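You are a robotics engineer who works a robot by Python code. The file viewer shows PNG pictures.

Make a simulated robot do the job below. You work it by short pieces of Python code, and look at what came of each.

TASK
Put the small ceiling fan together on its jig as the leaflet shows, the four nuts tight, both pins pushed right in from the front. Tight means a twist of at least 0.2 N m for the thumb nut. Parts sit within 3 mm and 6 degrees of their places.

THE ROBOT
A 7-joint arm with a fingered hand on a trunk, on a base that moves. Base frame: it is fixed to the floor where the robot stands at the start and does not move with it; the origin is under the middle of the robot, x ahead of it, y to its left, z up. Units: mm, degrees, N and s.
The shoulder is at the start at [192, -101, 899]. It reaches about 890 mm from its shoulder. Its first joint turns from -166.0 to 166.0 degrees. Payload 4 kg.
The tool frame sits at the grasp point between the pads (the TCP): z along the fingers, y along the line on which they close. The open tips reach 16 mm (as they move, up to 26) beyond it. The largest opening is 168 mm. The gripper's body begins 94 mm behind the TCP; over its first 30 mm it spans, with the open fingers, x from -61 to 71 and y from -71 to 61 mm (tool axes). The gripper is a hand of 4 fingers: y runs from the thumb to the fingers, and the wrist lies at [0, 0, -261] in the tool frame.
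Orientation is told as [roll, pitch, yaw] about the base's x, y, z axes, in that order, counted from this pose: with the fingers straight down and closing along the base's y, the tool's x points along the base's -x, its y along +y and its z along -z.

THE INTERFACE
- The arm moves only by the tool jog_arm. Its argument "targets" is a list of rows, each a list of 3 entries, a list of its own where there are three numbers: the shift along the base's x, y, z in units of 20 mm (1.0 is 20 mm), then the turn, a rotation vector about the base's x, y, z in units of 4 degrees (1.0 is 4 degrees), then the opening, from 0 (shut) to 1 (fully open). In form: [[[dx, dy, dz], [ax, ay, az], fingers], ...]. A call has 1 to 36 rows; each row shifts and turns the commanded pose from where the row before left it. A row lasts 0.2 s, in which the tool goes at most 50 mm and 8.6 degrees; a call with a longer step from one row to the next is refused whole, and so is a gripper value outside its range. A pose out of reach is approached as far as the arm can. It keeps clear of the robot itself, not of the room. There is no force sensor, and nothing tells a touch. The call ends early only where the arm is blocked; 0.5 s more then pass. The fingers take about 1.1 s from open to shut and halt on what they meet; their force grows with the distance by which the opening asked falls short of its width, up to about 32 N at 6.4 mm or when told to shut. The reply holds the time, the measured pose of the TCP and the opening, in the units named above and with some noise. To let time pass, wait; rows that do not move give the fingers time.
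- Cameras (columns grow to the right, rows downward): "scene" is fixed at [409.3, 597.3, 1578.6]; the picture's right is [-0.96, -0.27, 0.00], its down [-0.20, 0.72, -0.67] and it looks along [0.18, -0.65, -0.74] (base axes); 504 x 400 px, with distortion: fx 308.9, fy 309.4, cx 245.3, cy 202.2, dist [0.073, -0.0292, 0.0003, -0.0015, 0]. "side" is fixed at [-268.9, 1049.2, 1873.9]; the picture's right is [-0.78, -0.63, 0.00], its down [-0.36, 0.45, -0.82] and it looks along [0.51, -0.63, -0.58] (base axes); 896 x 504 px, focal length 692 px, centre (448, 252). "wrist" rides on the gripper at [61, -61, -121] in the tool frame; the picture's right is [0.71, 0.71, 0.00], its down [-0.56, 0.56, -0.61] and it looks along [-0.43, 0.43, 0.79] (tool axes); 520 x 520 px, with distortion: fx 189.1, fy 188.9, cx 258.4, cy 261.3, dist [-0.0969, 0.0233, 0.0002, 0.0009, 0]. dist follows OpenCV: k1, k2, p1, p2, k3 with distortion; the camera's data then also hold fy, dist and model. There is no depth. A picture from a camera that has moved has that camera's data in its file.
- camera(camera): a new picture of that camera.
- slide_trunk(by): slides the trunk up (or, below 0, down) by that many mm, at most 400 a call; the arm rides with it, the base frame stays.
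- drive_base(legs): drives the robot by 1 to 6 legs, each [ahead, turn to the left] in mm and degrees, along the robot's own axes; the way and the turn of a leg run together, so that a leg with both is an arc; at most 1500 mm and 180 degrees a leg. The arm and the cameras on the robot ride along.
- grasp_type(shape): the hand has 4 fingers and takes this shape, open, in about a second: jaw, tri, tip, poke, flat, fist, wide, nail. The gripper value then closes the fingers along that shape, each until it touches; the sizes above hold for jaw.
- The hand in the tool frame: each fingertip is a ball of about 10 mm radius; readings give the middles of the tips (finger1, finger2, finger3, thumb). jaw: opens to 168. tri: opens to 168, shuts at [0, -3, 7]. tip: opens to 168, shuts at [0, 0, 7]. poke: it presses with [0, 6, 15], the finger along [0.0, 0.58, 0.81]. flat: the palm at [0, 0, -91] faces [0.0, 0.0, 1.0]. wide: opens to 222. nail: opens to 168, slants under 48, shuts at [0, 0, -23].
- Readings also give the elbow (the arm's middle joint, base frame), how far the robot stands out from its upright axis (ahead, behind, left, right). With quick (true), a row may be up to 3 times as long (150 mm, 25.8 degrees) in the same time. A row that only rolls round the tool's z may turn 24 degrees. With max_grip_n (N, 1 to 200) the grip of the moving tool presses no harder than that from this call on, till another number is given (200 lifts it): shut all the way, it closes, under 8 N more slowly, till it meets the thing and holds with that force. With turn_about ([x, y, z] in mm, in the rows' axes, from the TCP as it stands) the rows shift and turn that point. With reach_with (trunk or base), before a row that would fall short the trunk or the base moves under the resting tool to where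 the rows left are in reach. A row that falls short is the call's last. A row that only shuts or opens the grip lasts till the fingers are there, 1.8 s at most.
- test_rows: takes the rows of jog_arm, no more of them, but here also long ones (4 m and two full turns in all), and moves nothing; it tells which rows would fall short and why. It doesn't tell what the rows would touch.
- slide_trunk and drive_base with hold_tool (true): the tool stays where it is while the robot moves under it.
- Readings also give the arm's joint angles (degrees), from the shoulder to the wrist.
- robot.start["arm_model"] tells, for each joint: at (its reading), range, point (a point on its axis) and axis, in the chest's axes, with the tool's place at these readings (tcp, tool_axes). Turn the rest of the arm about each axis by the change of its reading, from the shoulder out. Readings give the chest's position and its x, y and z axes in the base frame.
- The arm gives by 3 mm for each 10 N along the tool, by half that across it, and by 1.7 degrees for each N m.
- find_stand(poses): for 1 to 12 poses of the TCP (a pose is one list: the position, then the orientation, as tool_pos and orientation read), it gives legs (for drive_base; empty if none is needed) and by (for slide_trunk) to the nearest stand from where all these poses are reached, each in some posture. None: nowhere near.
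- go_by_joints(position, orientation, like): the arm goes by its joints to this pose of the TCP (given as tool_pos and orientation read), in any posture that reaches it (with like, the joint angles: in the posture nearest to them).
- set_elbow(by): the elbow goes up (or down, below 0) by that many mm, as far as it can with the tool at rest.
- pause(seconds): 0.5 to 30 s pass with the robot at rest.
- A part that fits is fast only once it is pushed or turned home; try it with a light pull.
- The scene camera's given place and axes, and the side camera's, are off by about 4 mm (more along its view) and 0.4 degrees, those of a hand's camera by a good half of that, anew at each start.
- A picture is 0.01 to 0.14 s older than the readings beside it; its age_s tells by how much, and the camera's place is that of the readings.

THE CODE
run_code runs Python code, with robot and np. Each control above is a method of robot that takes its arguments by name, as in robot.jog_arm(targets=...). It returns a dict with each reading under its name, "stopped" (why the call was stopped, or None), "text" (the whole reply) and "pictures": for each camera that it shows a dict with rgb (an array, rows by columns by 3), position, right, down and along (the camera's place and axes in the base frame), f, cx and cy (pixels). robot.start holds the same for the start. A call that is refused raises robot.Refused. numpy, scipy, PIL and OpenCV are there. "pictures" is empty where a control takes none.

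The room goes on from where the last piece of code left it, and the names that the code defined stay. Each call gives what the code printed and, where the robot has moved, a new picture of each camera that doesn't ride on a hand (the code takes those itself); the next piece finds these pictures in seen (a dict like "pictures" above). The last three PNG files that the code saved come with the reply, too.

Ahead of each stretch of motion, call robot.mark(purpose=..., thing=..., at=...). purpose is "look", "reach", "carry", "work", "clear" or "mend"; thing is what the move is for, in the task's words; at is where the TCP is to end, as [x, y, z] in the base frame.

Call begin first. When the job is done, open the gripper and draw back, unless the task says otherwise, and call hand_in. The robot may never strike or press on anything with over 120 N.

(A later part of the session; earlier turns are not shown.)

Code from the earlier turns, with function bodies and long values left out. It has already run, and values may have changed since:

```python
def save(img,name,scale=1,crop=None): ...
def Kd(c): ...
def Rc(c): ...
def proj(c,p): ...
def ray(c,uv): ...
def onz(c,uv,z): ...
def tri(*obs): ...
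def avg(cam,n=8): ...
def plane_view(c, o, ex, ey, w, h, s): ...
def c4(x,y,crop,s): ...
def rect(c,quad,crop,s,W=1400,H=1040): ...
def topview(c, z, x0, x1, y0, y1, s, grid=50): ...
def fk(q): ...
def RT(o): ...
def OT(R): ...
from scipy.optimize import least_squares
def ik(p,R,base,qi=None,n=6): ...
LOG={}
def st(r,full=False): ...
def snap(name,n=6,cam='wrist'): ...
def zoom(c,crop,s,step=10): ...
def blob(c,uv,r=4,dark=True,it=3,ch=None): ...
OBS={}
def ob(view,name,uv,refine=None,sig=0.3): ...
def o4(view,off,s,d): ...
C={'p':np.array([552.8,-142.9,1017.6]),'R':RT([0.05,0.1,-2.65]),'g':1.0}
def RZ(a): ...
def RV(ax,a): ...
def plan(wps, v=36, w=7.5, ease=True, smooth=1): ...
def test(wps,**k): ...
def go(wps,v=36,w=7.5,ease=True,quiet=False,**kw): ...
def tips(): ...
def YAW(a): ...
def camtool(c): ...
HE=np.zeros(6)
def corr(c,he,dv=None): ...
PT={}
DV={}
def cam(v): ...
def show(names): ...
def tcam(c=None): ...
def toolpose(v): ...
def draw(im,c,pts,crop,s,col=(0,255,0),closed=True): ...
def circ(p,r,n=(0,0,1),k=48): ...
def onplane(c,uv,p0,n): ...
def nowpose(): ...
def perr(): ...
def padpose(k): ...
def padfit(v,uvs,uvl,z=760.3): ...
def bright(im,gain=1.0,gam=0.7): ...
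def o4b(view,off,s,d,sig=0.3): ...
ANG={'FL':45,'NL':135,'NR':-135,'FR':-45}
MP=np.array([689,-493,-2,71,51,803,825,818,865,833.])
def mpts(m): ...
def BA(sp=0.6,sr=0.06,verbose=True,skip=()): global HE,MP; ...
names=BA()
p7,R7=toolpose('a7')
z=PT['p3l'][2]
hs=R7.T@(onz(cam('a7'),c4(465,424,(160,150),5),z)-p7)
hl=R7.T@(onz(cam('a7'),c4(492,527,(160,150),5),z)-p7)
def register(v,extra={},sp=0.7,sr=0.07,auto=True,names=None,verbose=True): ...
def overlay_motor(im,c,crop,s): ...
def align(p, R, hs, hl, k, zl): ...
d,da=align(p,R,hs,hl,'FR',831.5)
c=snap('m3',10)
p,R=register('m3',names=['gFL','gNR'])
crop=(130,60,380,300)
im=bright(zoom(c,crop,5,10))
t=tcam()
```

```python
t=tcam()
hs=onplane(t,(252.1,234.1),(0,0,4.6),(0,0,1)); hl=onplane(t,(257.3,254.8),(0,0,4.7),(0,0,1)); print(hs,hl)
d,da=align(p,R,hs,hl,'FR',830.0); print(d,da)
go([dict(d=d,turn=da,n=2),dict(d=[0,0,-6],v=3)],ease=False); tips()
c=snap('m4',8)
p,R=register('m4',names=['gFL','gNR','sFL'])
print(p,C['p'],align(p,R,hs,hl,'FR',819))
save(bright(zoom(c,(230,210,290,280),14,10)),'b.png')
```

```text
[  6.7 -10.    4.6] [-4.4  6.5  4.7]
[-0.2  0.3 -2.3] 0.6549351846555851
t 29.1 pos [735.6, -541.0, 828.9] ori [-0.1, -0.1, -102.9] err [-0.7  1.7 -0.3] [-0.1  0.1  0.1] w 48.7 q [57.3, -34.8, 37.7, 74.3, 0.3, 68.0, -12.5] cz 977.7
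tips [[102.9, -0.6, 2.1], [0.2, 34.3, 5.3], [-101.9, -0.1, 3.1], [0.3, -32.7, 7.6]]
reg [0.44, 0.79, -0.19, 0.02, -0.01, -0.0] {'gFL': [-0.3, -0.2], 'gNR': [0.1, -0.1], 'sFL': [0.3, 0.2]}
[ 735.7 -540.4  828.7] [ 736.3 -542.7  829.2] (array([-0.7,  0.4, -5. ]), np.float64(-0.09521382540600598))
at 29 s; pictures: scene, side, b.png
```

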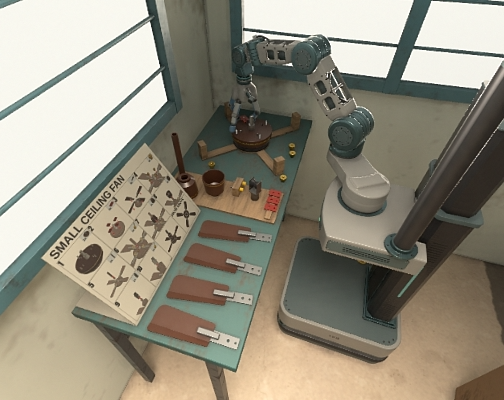

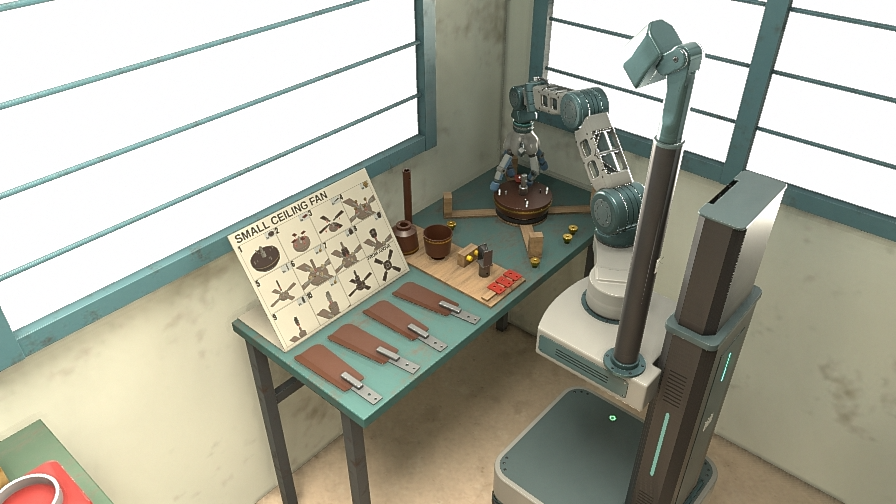

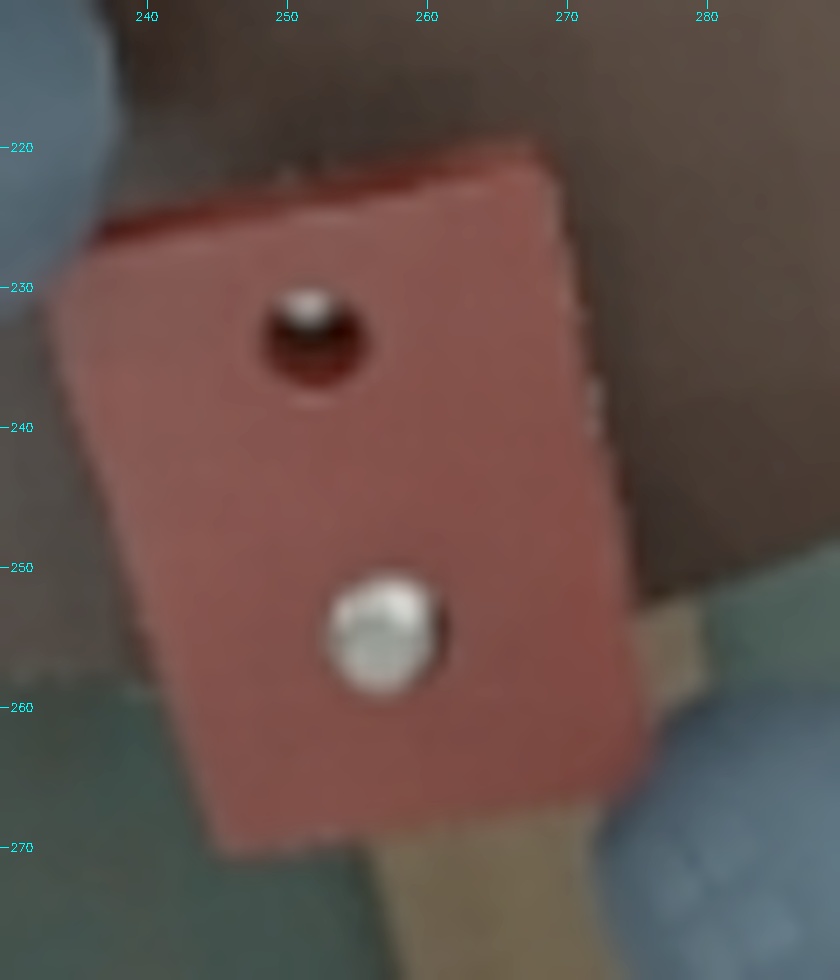

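```python
go([dict(d=[-0.5,0.1,-5.8],v=3)],ease=False); tips()
c=snap('m5',6); save(bright(zoom(c,(220,200,300,290),10,10)),'a.png')
robot.mark(purpose='clear',thing='red pad',at=[735,-540,890])
go([dict(g=60,n=1),dict(n=1)],ease=False); tips()
c=snap('m6',6); save(bright(zoom(c,(220,200,300,290),10,10)),'b.png')
```

```text
t 30.0 pos [734.4, -538.9, 825.8] ori [-0.3, -0.2, -103.0] err [-1.4  3.7  2.4] [-0.1  0.3  0. ] w 49.3 q [57.2, -34.8, 38.1, 74.5, 0.5, 67.7, -12.5] cz 977.8
tips [[102.9, -0.6, 2.1], [0.2, 34.3, 5.3], [-101.9, -0.1, 3.1], [-0.2, -31.9, 5.8]]
t 31.4 pos [735.6, -538.8, 823.9] ori [-0.2, -0.3, -103.0] err [-0.2  3.8  0.5] [-0.2  0.3  0. ] w 58.9 q [57.2, -34.8, 38.2, 74.5, 0.5, 67.5, -12.5] cz 977.7
tips [[102.9, -0.6, 2.1], [0.7, 37.5, 6.0], [-101.9, -0.1, 3.1], [0.5, -37.4, 5.8]]
at 31 s; pictures: scene, side, a.png, b.png
```

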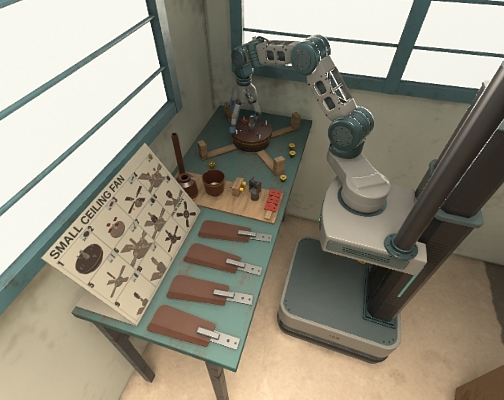

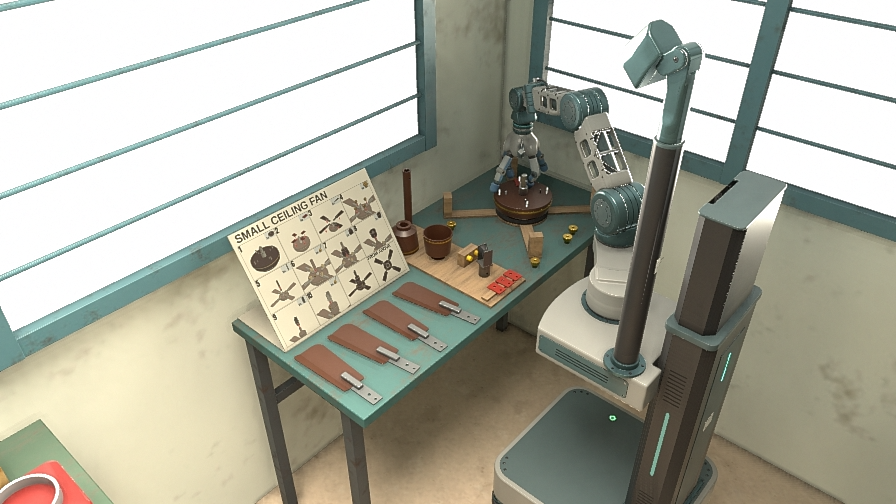

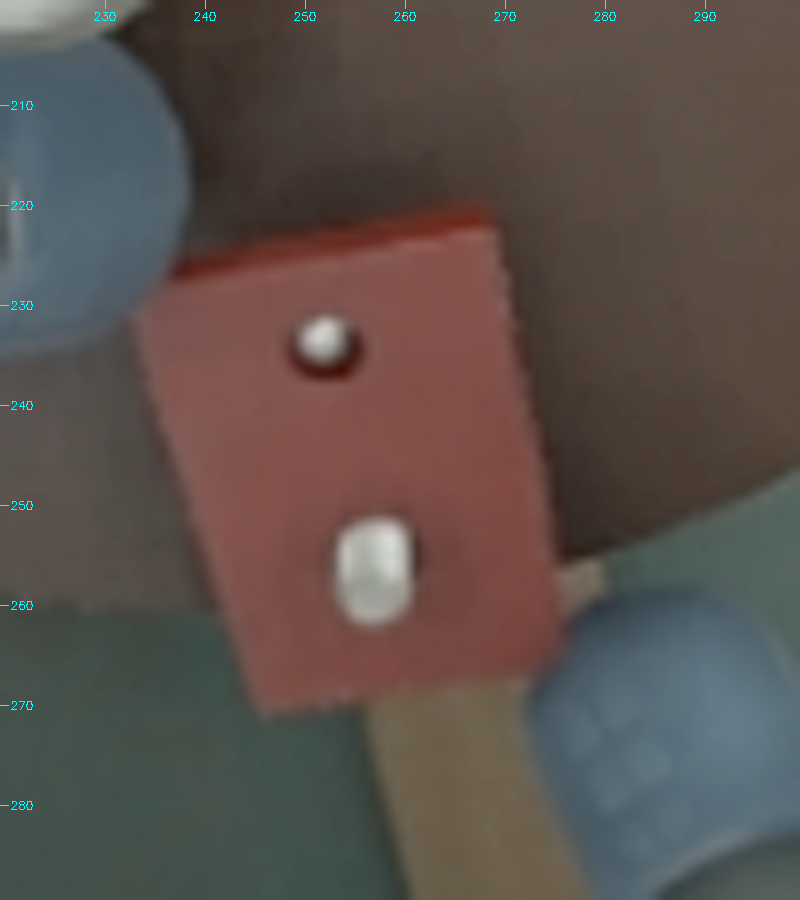

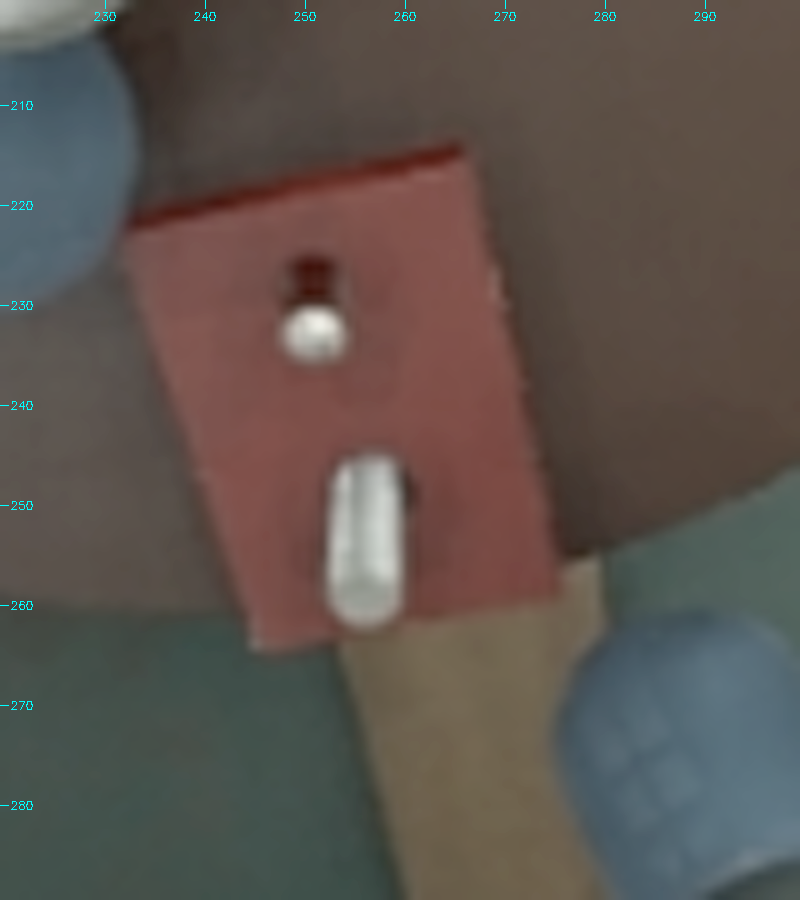

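```python
register('m6',names=['gFR','gFL'])
for n,uv in [('inL',(126,236)),('inR',(468,157)),('outL',(255,652)),('outR',(562,600))]:
    print(n,RZ(-(MP[2]-45))@(onz(cam('m6'),c4(*uv,(220,200),10),810)-[MP[0],MP[1],0]))
go([dict(d=[0,0,30],v=20),dict(p=[720,-520,895])],ease=False,quiet=True) if False else None
pc,pa=padpose(3); print(pc,pa)
robot.mark(purpose='reach',thing='red pad',at=[521,-124,765])
go([dict(d=[0,0,45],v=25),dict(p=[710,-500,900]),dict(p=[530,-140,880],R=YAW(-90+pa+31.5)),dict(p=[pc[0]+.5,pc[1]-1,850]),dict(p=[pc[0]+.5,pc[1]-1,782],v=25)]); tips()
c=snap('b1',8); save(zoom(c,(140,150,360,350),5,10),'a.png')
```

```text
reg [0.56, -1.07, -0.17, -0.02, -0.01, 0.01] {'gFR': [0.2, 0.1], 'gFL': [-0.1, 0.0]}
inL [ 45.6 -14.2 810. ]
inR [ 44.2  13.3 810. ]
outL [ 88.7 -14.2 810. ]
outR [ 88.1  14.5 810. ]
[ 520.7 -124.   760.9] -1.7520298002510253
t 35.8 pos [518.7, -124.0, 781.0] ori [-0.1, 0.0, -60.6] err [-2.5  1.  -1. ] [-0.   0.1 -0.3] w 61.1 q [35.8, -86.0, -2.0, 141.8, -0.2, 40.4, 18.2] cz 973.3
tips [[124.6, 0.3, -13.3], [-0.7, 38.6, 5.6], [-123.4, -0.1, -12.5], [0.4, -40.1, 5.8]]
at 36 s; pictures: scene, side, a.png
```

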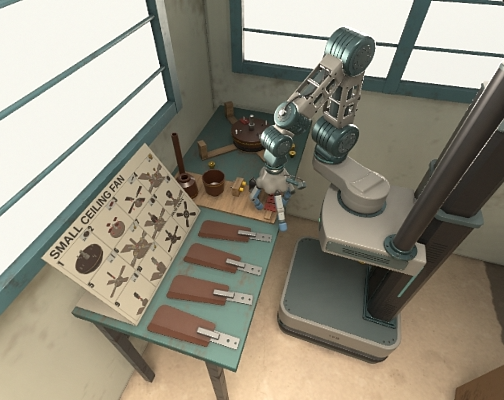

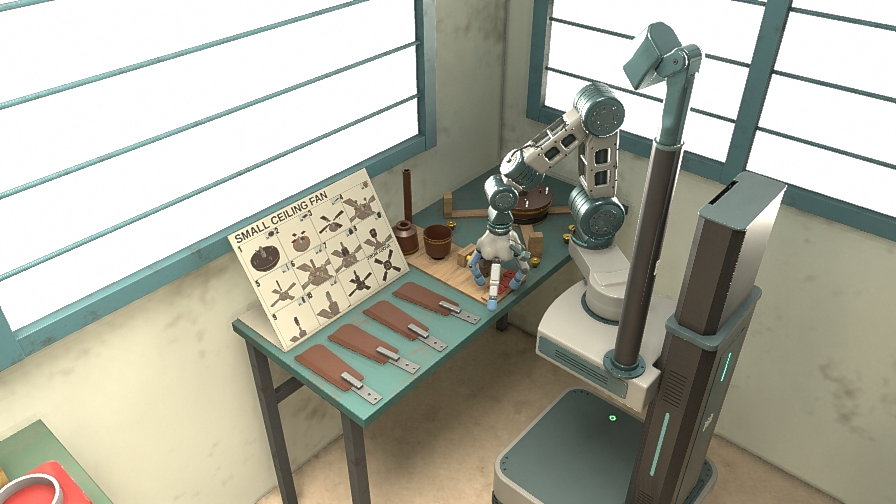

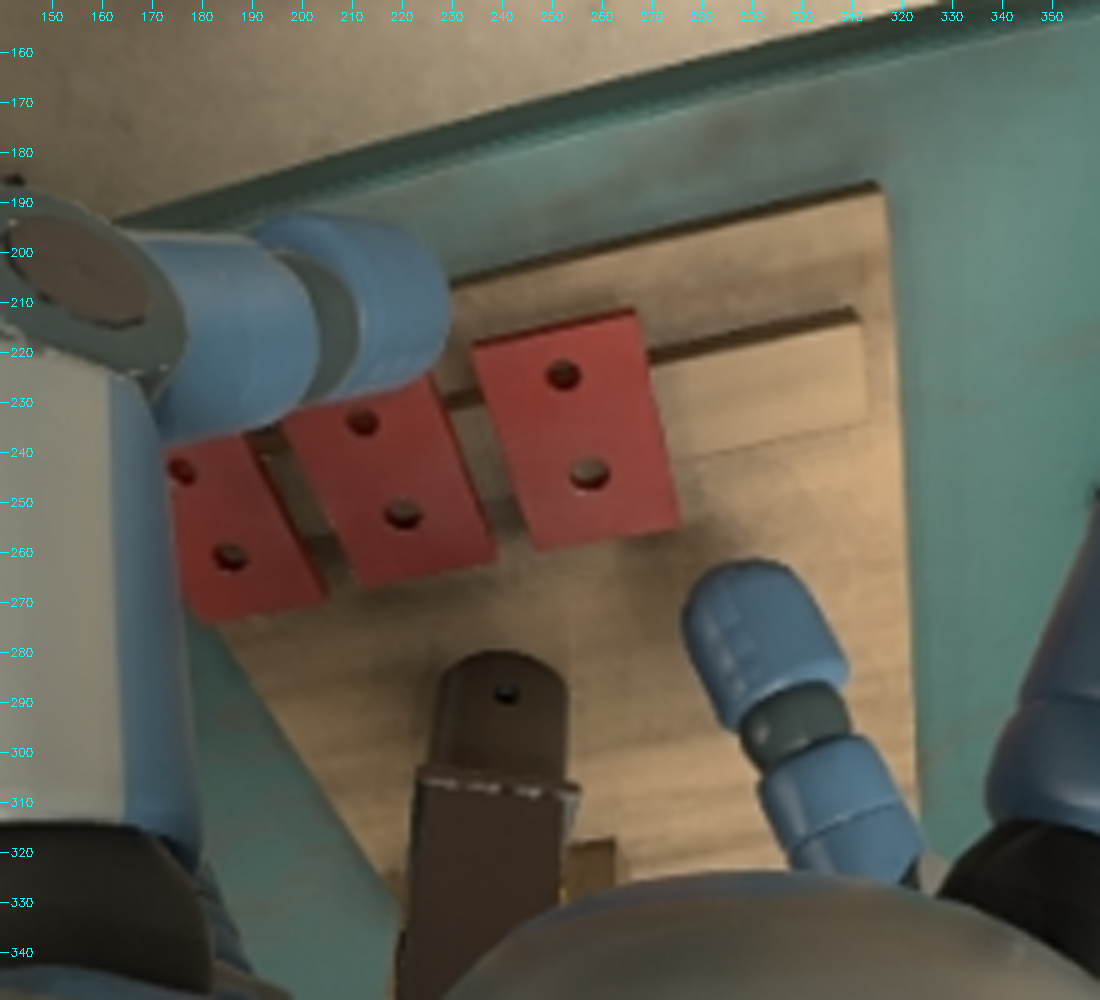

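```python
def Z(x,y,off=(140,150),s=5): return np.array(c4(x,y,off,s))
def reg_pts(v,d,off=(140,150),s=5,sig=0.3,**k): return register(v,extra={n:(PT[n],Z(*uv,off,s),sig) for n,uv in d.items()},auto=False,**k)
p,R=reg_pts('b1',{'p3s':(563,375),'p3l':(590,473),'p2s':(363,422),'p2l':(403,514)})
print('pad1 now',padfit('b1',Z(181,470),Z(231,556),760.9),padpose(1))
pc,pa=padpose(3); print(p,pc,OT(R))
d=pc+[0,0,4.8]-p; da=(-90+pa+32)-OT(R)[2]; print(d,da)
go([dict(d=[d[0],d[1],-4],turn=da,n=1),dict(d=[0,0,d[2]+4],v=8),dict(n=1)],ease=False)
c=snap('b2',6); save(zoom(c,(140,150,360,350),5,10),'a.png')
```

```text
reg [1.25, 0.57, 0.35, 0.01, -0.02, 0.01] {'p3s': [-0.1, 0.1], 'p3l': [0.3, 0.3], 'p2s': [-0.2, -0.1], 'p2l': [0.1, -0.2]}
pad1 now (array([ 519.7, -196. ,  760.9]), np.float64(-2.1621839709842705), np.float64(20.25842173144697)) (array([ 519.2, -197.6,  761.1]), np.float64(-6.82754071190284))
[ 519.1 -123.9  782.2] [ 520.7 -124.   760.9] [ -0.2   0.  -60.6]
[  1.5  -0.1 -16.5] 0.8013928014992544
t 36.6 pos [523.0, -121.6, 765.4] ori [-0.2, 0.1, -59.5] err [ 0.3  3.5 -0.1] [-0.   0.2 -0. ] w 61.7 q [35.4, -85.2, 1.2, 142.5, -0.1, 36.4, 16.8] cz 973.6
at 37 s; pictures: scene, side, a.png
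```

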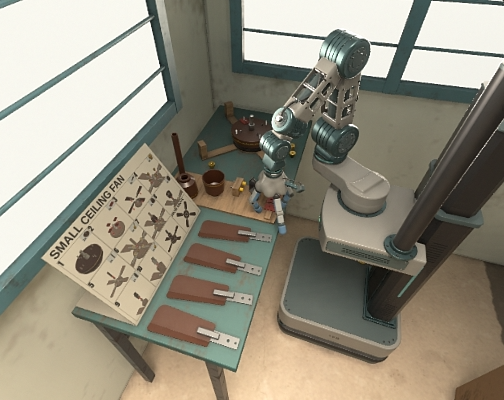

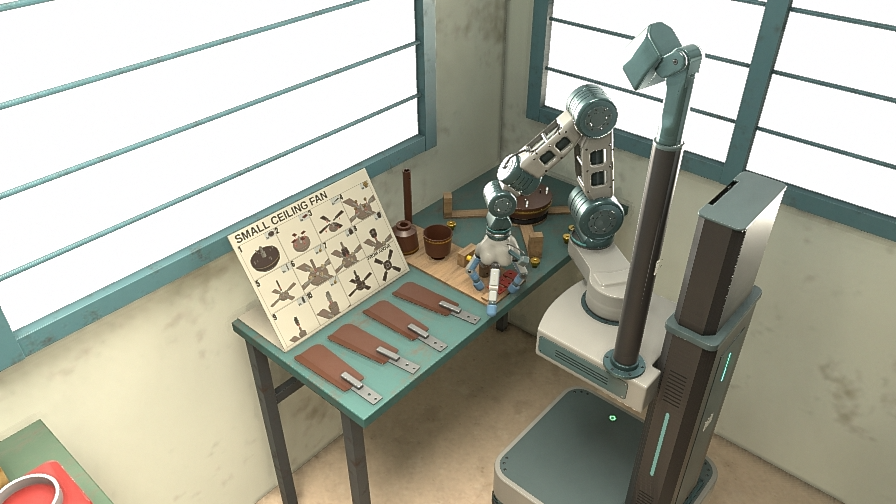

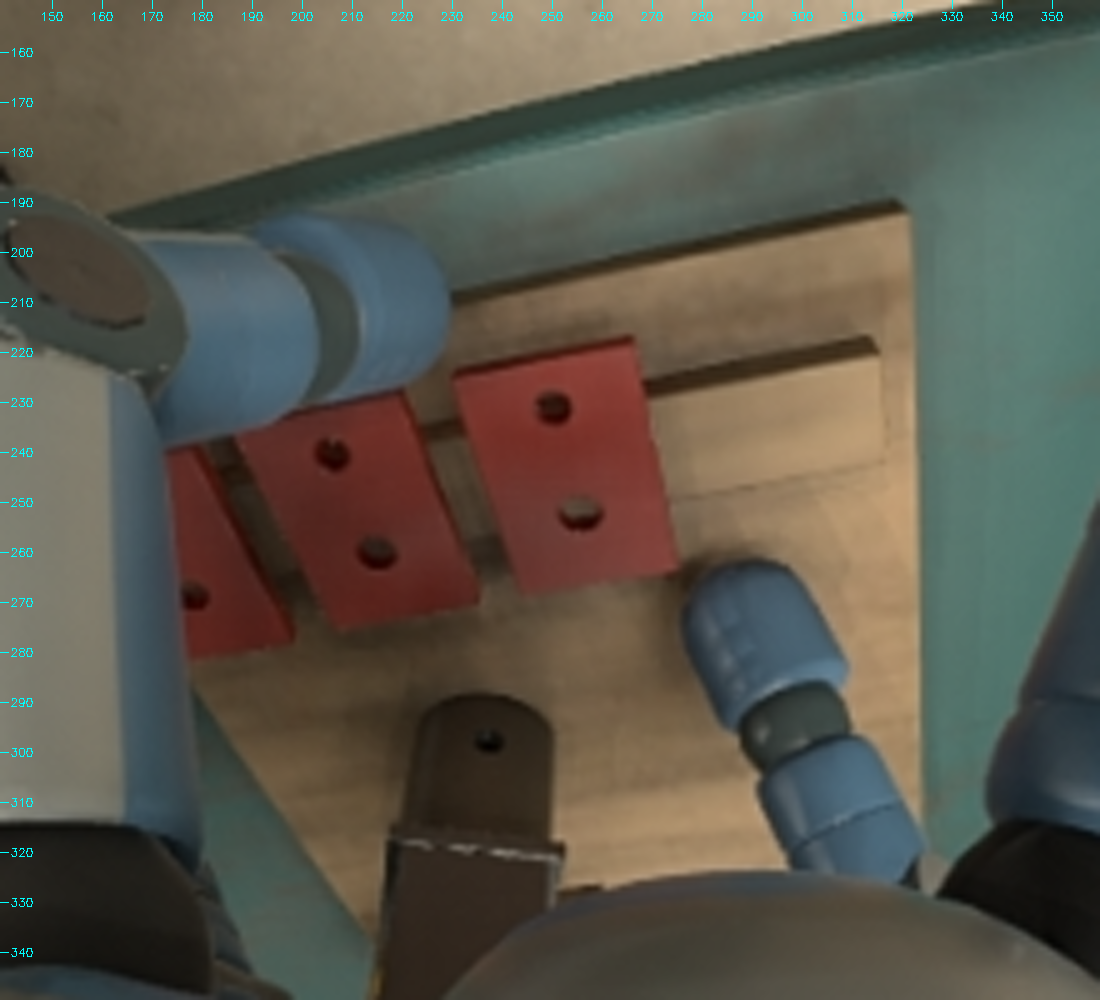

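```python
p,R=reg_pts('b2',{'p3s':(553,408),'p3l':(581,513),'p2s':(332,454),'p2l':(377,552)})
d=pc+[0,0,4.8]-p; print(d)
go([dict(d=[d[0],d[1],min(d[2],0)*.5],n=1),dict(n=1)],ease=False)
go([dict(g=0)],ease=False,max_grip_n=5); tips()
c=snap('b3',6); save(zoom(c,(140,150,360,350),5,10),'a.png')
```

```text
reg [-0.42, 0.44, 0.24, 0.01, 0.0, -0.0] {'p3s': [0.0, -0.1], 'p3l': [0.4, 0.2], 'p2s': [-0.2, -0.1], 'p2l': [-0.1, -0.1]}
[-1.7 -0.5 -0.1]
t 37.2 pos [519.7, -122.9, 764.7] ori [-0.1, 0.1, -59.5] err [-1.3  2.7 -0.8] [ 0.   0.1 -0. ] w 61.8 q [36.5, -86.8, 0.8, 142.2, -0.1, 37.1, 17.2] cz 970.5
t 38.6 pos [519.4, -123.0, 764.7] ori [-0.2, 0.2, -59.5] err [-1.6  2.6 -0.8] [ 0.1  0.3 -0. ] w 49.1 q [36.4, -86.7, 0.9, 142.1, -0.1, 37.1, 17.3] cz 970.6
tips [[116.5, 0.2, -6.0], [-0.2, 33.2, 5.8], [-116.3, 0.1, -6.5], [-0.3, -33.5, 6.8]]
at 39 s; pictures: scene, side, a.png
```

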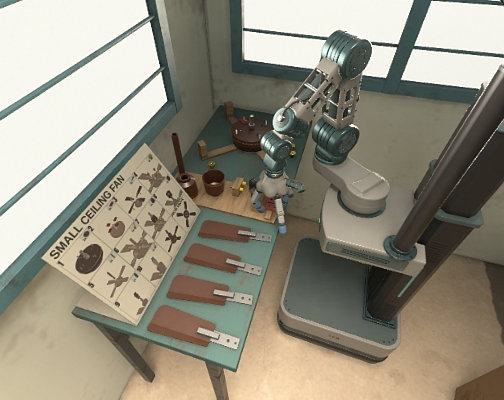

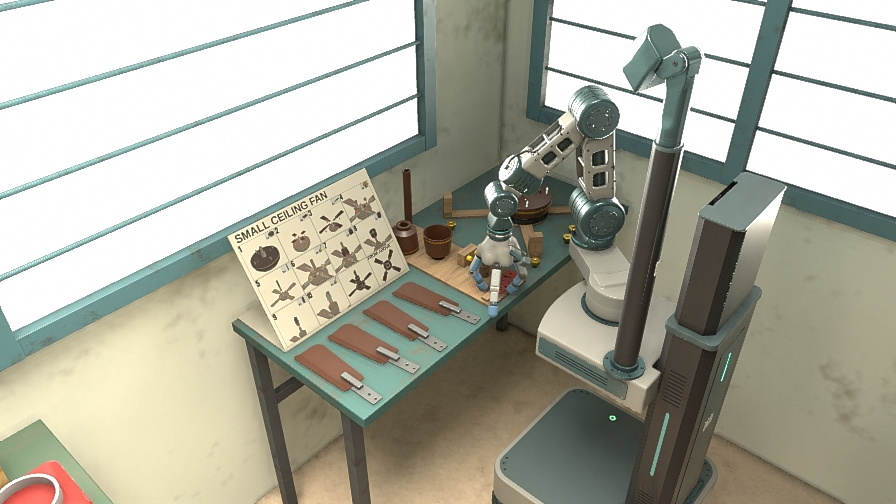

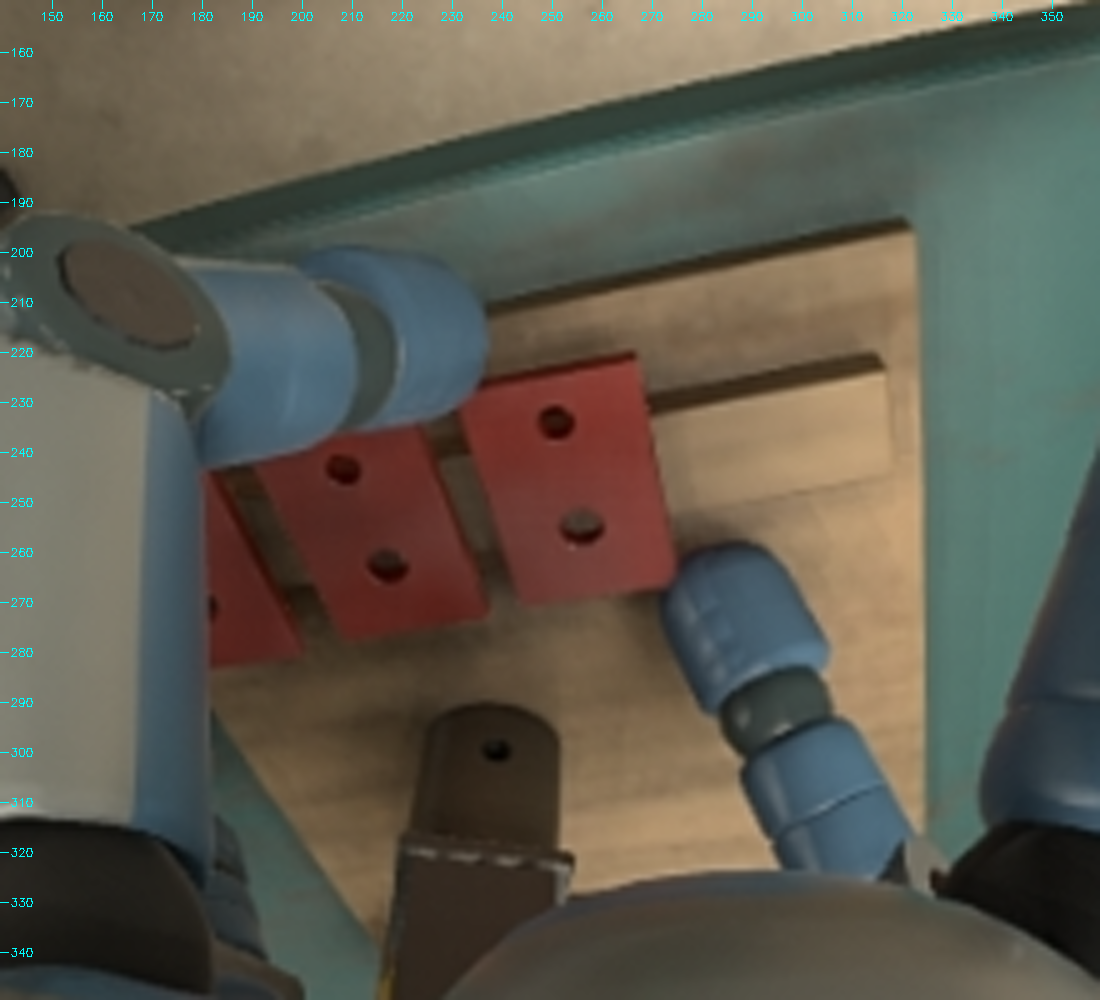

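```python
p,R=reg_pts('b3',{'p2s':(343,468),'p2l':(388,565)},verbose=False)
zt=p[2]-760.9; print(zt)
def holes(us,ul,z): 
    t=tcam(); return onplane(t,us,(0,0,z),(0,0,1)),onplane(t,ul,(0,0,z),(0,0,1))
hs,hl=holes(Z(556,423),Z(582,526),zt); print(hs,hl)
OFFM=np.array([-1,2.2,-.5])
def pad_carry(k,turn_hint,z=832.5):
    R=RZ(turn_hint)@C['R']; d,da=align(np.zeros(3),R,hs,hl,k,z); tg=d-OFFM; turn=turn_hint+da
    robot.mark(purpose='carry',thing='red pad',at=[float(x) for x in tg-[0,0,13]])
    p0=C['p'].copy()
    wp=[dict(p=p0+[0,0,15],v=12),dict(p=p0+[0,0,90]),dict(p=[tg[0],tg[1],895],turn=turn),dict(p=tg,v=22),dict(n=1)]
    go(wp); tips()
def motor_view(v,names,crop=(130,60,380,300)):
    c=snap(v,8); p,R=register(v,names=names)
    im=bright(zoom(c,crop,5,10)); overlay_motor(im,cam(v),crop,5)
    t=tcam(); draw(im,t,circ(hs,3),crop,5,(255,255,0)); draw(im,t,circ(hl,3.75),crop,5,(255,255,0))
    save(im,'a.png'); save(bright(zoom(c,(225,210,295,280),14,10)),'b.png'); return p,R
pad_carry('FL',45)
p,R=motor_view('b4',['gFR','gNL']); print(align(p,R,hs,hl,'FL',830))
```

```text
5.800413219248753
[  5.4 -10.2   5.8] [-5.7  6.3  5.8]
t 42.9 pos [737.6, -447.4, 835.5] ori [0.1, 0.0, -12.9] err [-0.   3.5 -3.3] [ 0.1 -0.   0.1] w 30.6 q [57.0, -45.4, 30.1, 85.2, -0.2, 64.6, -91.2] cz 978.9
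tips [[122.4, -0.1, -10.5], [0.0, 24.5, 7.7], [-122.0, -0.3, -11.5], [0.1, -25.6, 6.6]]
reg [1.83, -0.13, -1.27, -0.01, -0.02, 0.03] {'gFR': [0.2, 0.2], 'gNL': [-0.2, -0.1]}
(array([-0.8, -0.3, -0.7]), np.float64(-0.02145796927561605))
at 43 s; pictures: scene, side, a.png, b.png
```

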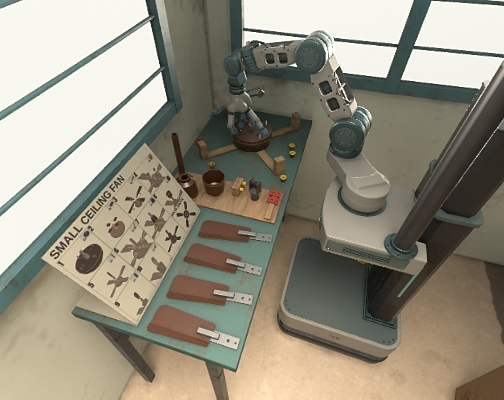

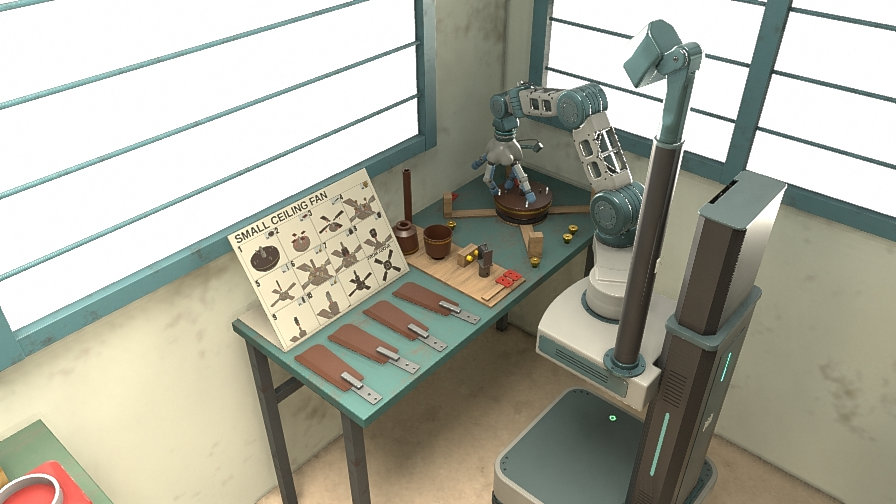

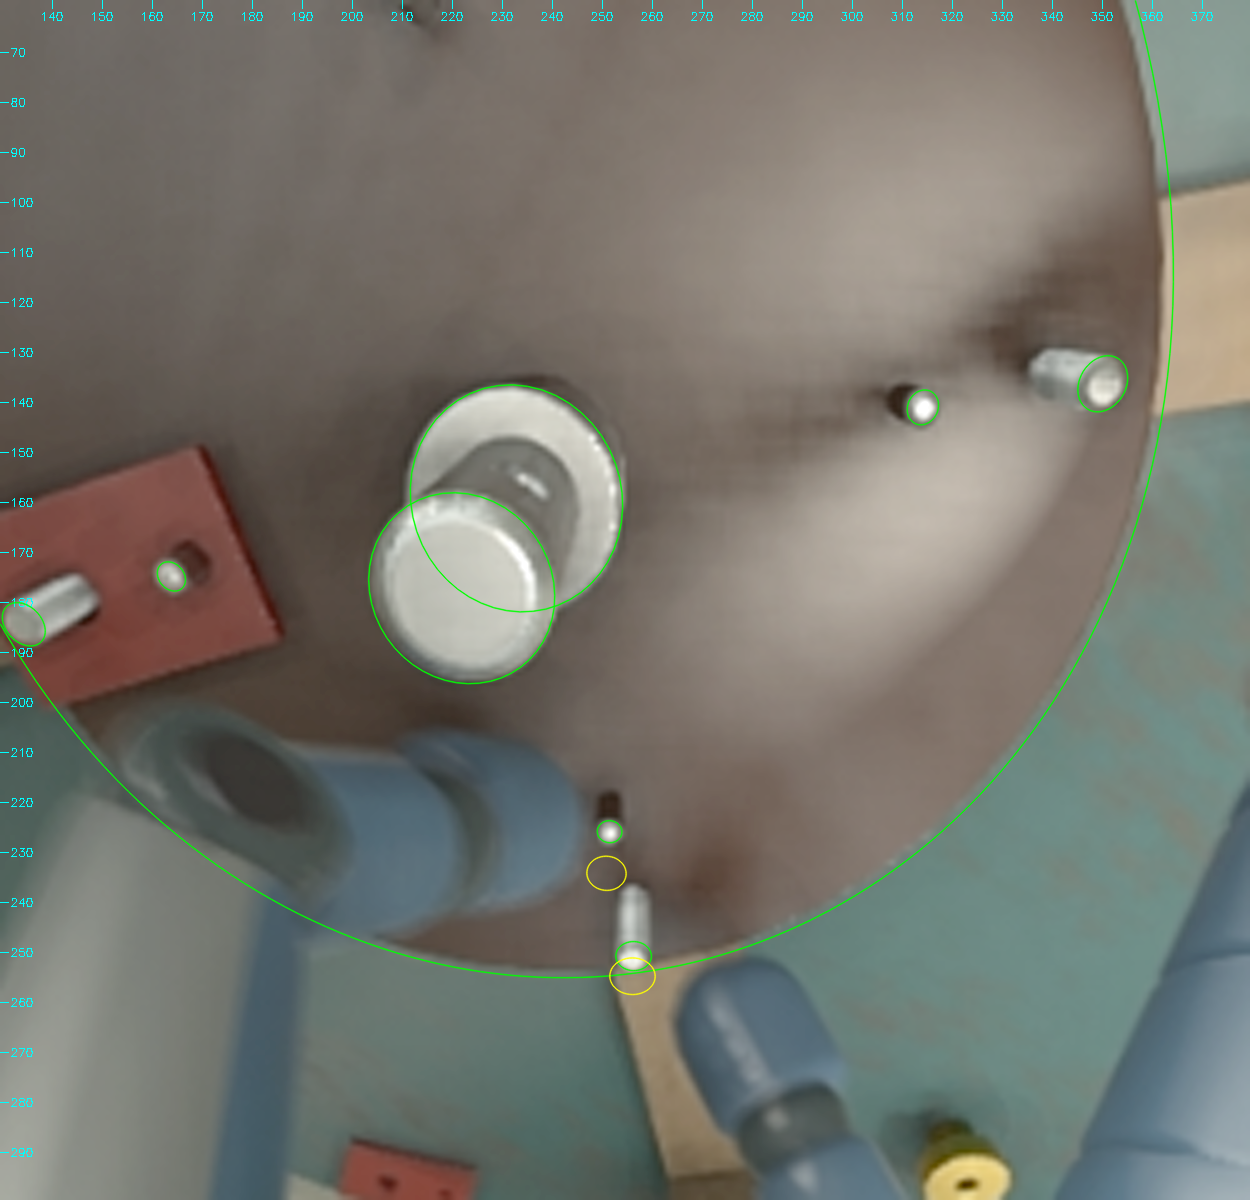

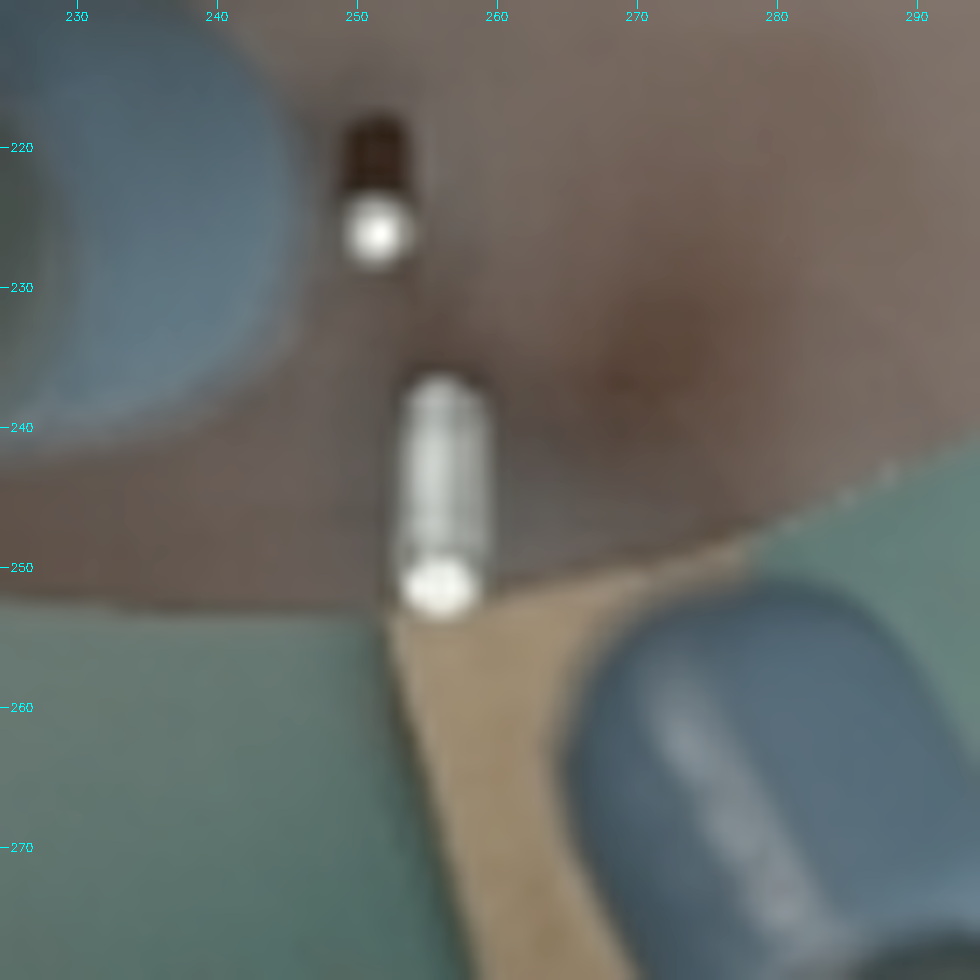

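```python
c=snap('b5',8); save(bright(zoom(c,(120,180,400,380),4,10)),'a.png')
c=snap('sd6',8,'side'); save(zoom(c,(420,140,560,240),8),'b.png')
c=snap('sc6',8,'scene'); save(zoom(c,(185,90,305,180),9),'c.png')
print(onz(cam('b4'),(211,297),743))
```

```text
[ 917.1 -428.7  743. ]
at 44 s; pictures: a.png, b.png, c.png
```

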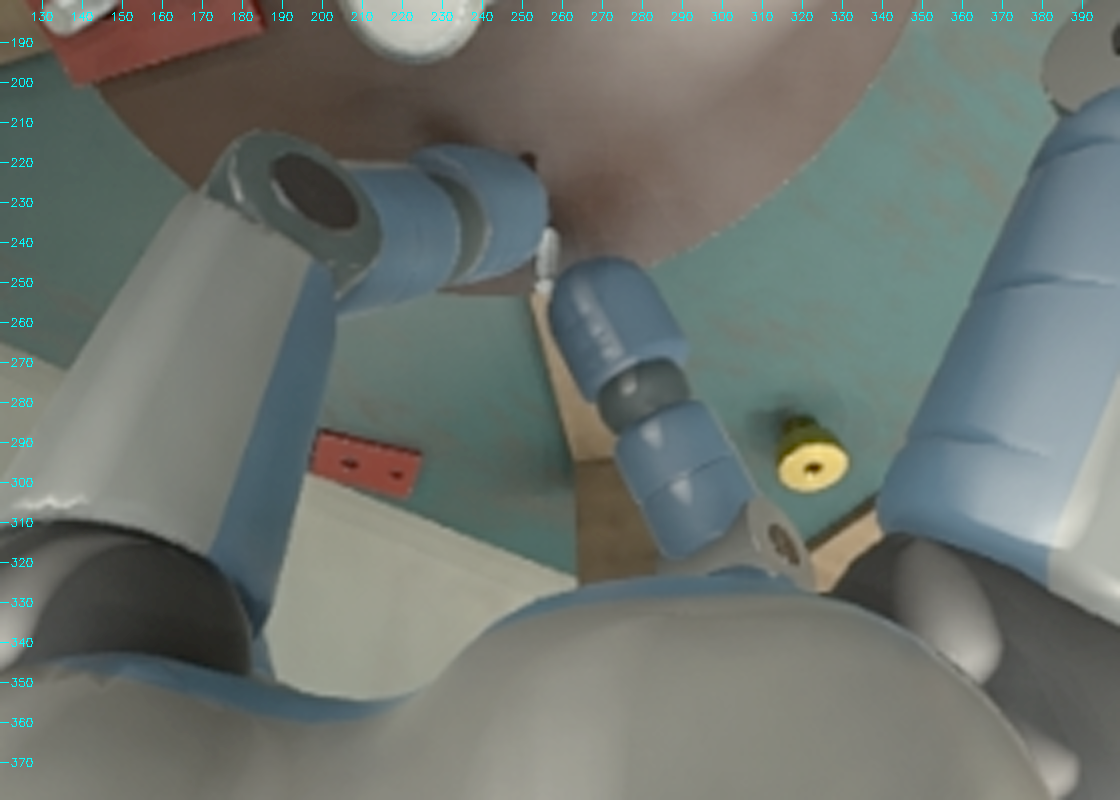

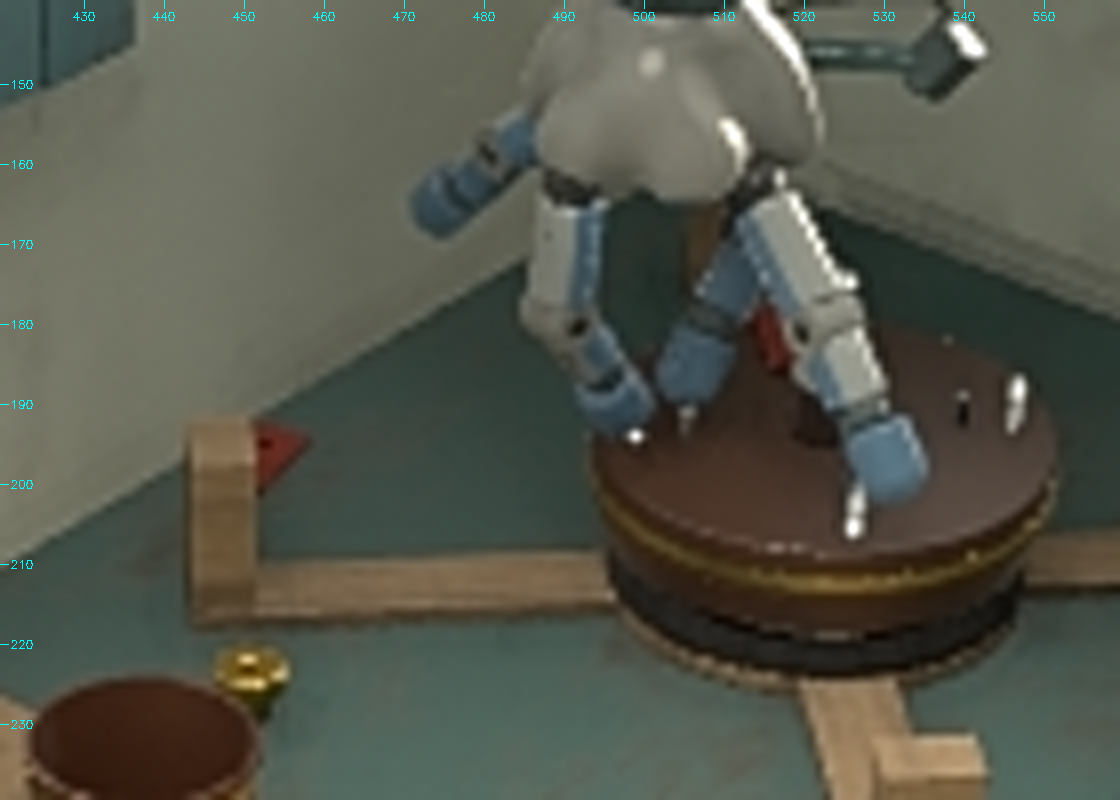

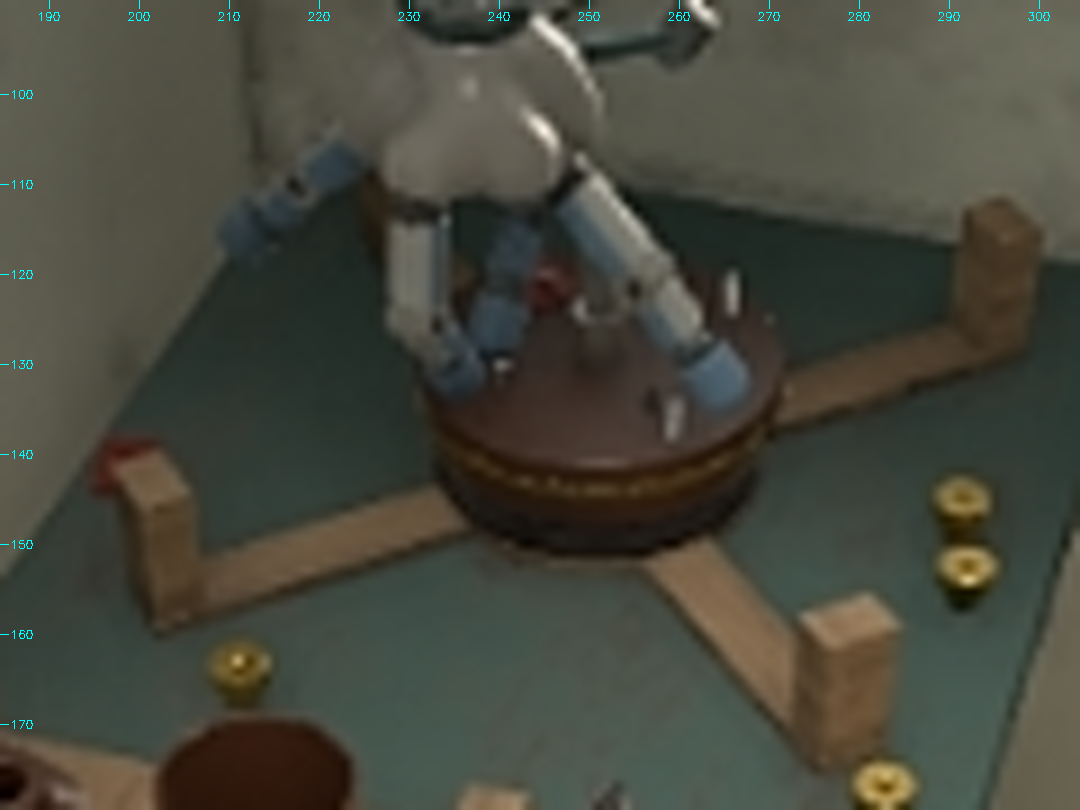

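```python
print(padfit('b3',Z(343,468),Z(388,565),760.9),padpose(2))
pc,pa=padpose(2)
robot.mark(purpose='reach',thing='red pad',at=[520,-160,765])
y0=OT(C['R'])[2]
go([dict(d=[0,0,12],g=40,n=2),dict(d=[0,0,45],g=60,v=25),dict(p=[522,-170,880],turn=(-90+pa-32)-y0),dict(p=[pc[0]+1,pc[1]-1.5,850]),dict(p=[pc[0]+1,pc[1]-1.5,805],v=25)]); tips()
c=snap('c1',8); save(zoom(c,(140,150,360,350),5,10),'a.png')
```

```text
(array([ 519.6, -159.7,  760.9]), np.float64(-1.3167593242080098), np.float64(20.235384973390914)) (array([ 519.5, -159.7,  761. ]), np.float64(-1.176310624873451))
t 48.8 pos [520.2, -158.2, 804.5] ori [0.0, 0.0, -123.4] err [-0.3  3.  -0.5] [-0.   0.  -0.2] w 59.3 q [36.5, -80.7, -10.2, 145.3, 0.0, 45.0, 74.9] cz 979.0
tips [[123.9, 0.6, -13.2], [-0.3, 39.1, 7.7], [-124.2, 0.6, -13.1], [0.4, -38.7, 7.2]]
at 49 s; pictures: scene, side, a.png
```

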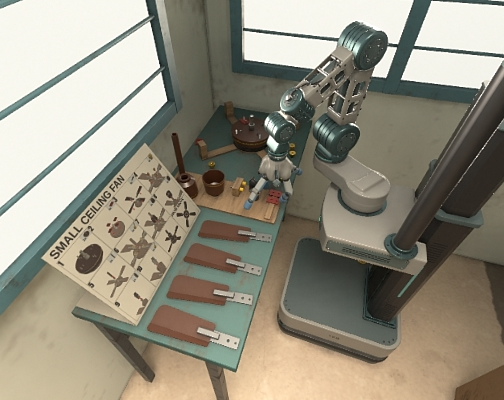

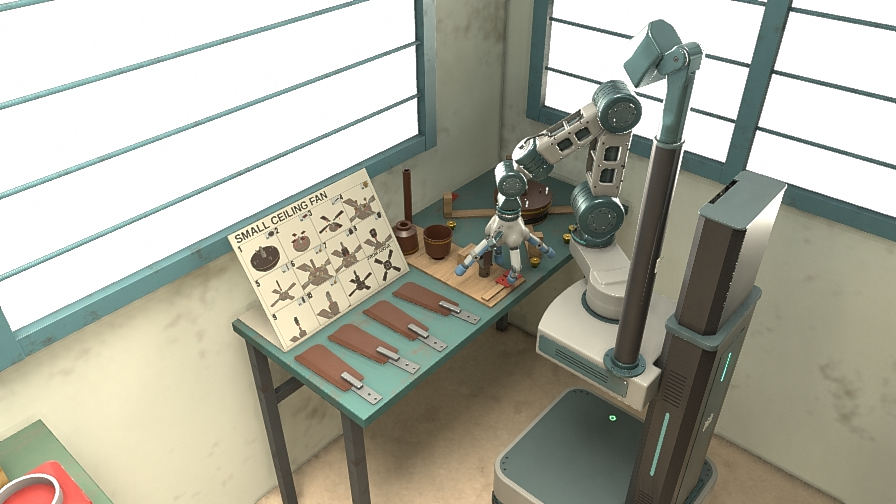

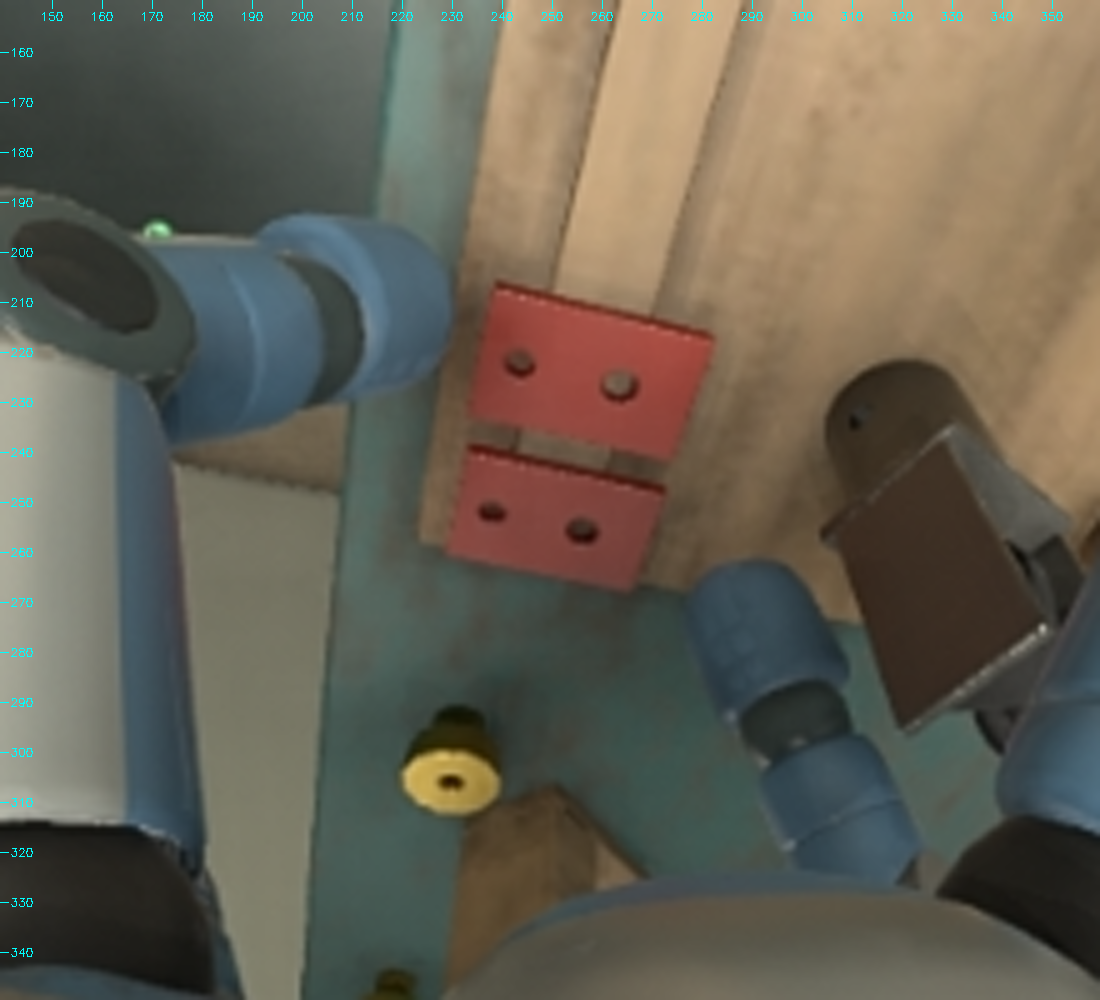

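```python
p,R=reg_pts('c1',{'p2s':(519,362),'p2l':(619,385),'nutD':(451,781)})
print('pad1',padfit('c1',Z(491,511),Z(581,529),760.9))
d=pc+[0,0,5.0]-p; da=(-90+pa-33.5)-OT(R)[2]; print(d,da)
go([dict(d=[d[0],d[1],-15],turn=da,v=15),dict(d=[0,0,d[2]+15],v=10),dict(n=2)])
c=snap('c2',8); save(zoom(c,(200,190,310,300),10,10),'a.png')
```

```text
reg [-0.04, 0.26, -0.29, 0.01, 0.0, 0.02] {'p2s': [-0.1, 0.2], 'p2l': [-0.0, -0.3], 'nutD': [0.3, -0.0]}
pad1 (array([ 519.2, -195.6,  760.9]), np.float64(-2.379441025082608), np.float64(19.790737280061105))
[  0.7  -0.8 -39.4] -1.2926545660287445
t 50.4 pos [521.0, -158.7, 765.9] ori [0.1, -0.1, -124.4] err [-0.2  3.2  0.3] [-0.1 -0.   0.1] w 59.4 q [41.1, -85.6, -0.1, 144.9, 0.2, 35.3, 76.1] cz 978.0
at 50 s; pictures: scene, side, a.png
```

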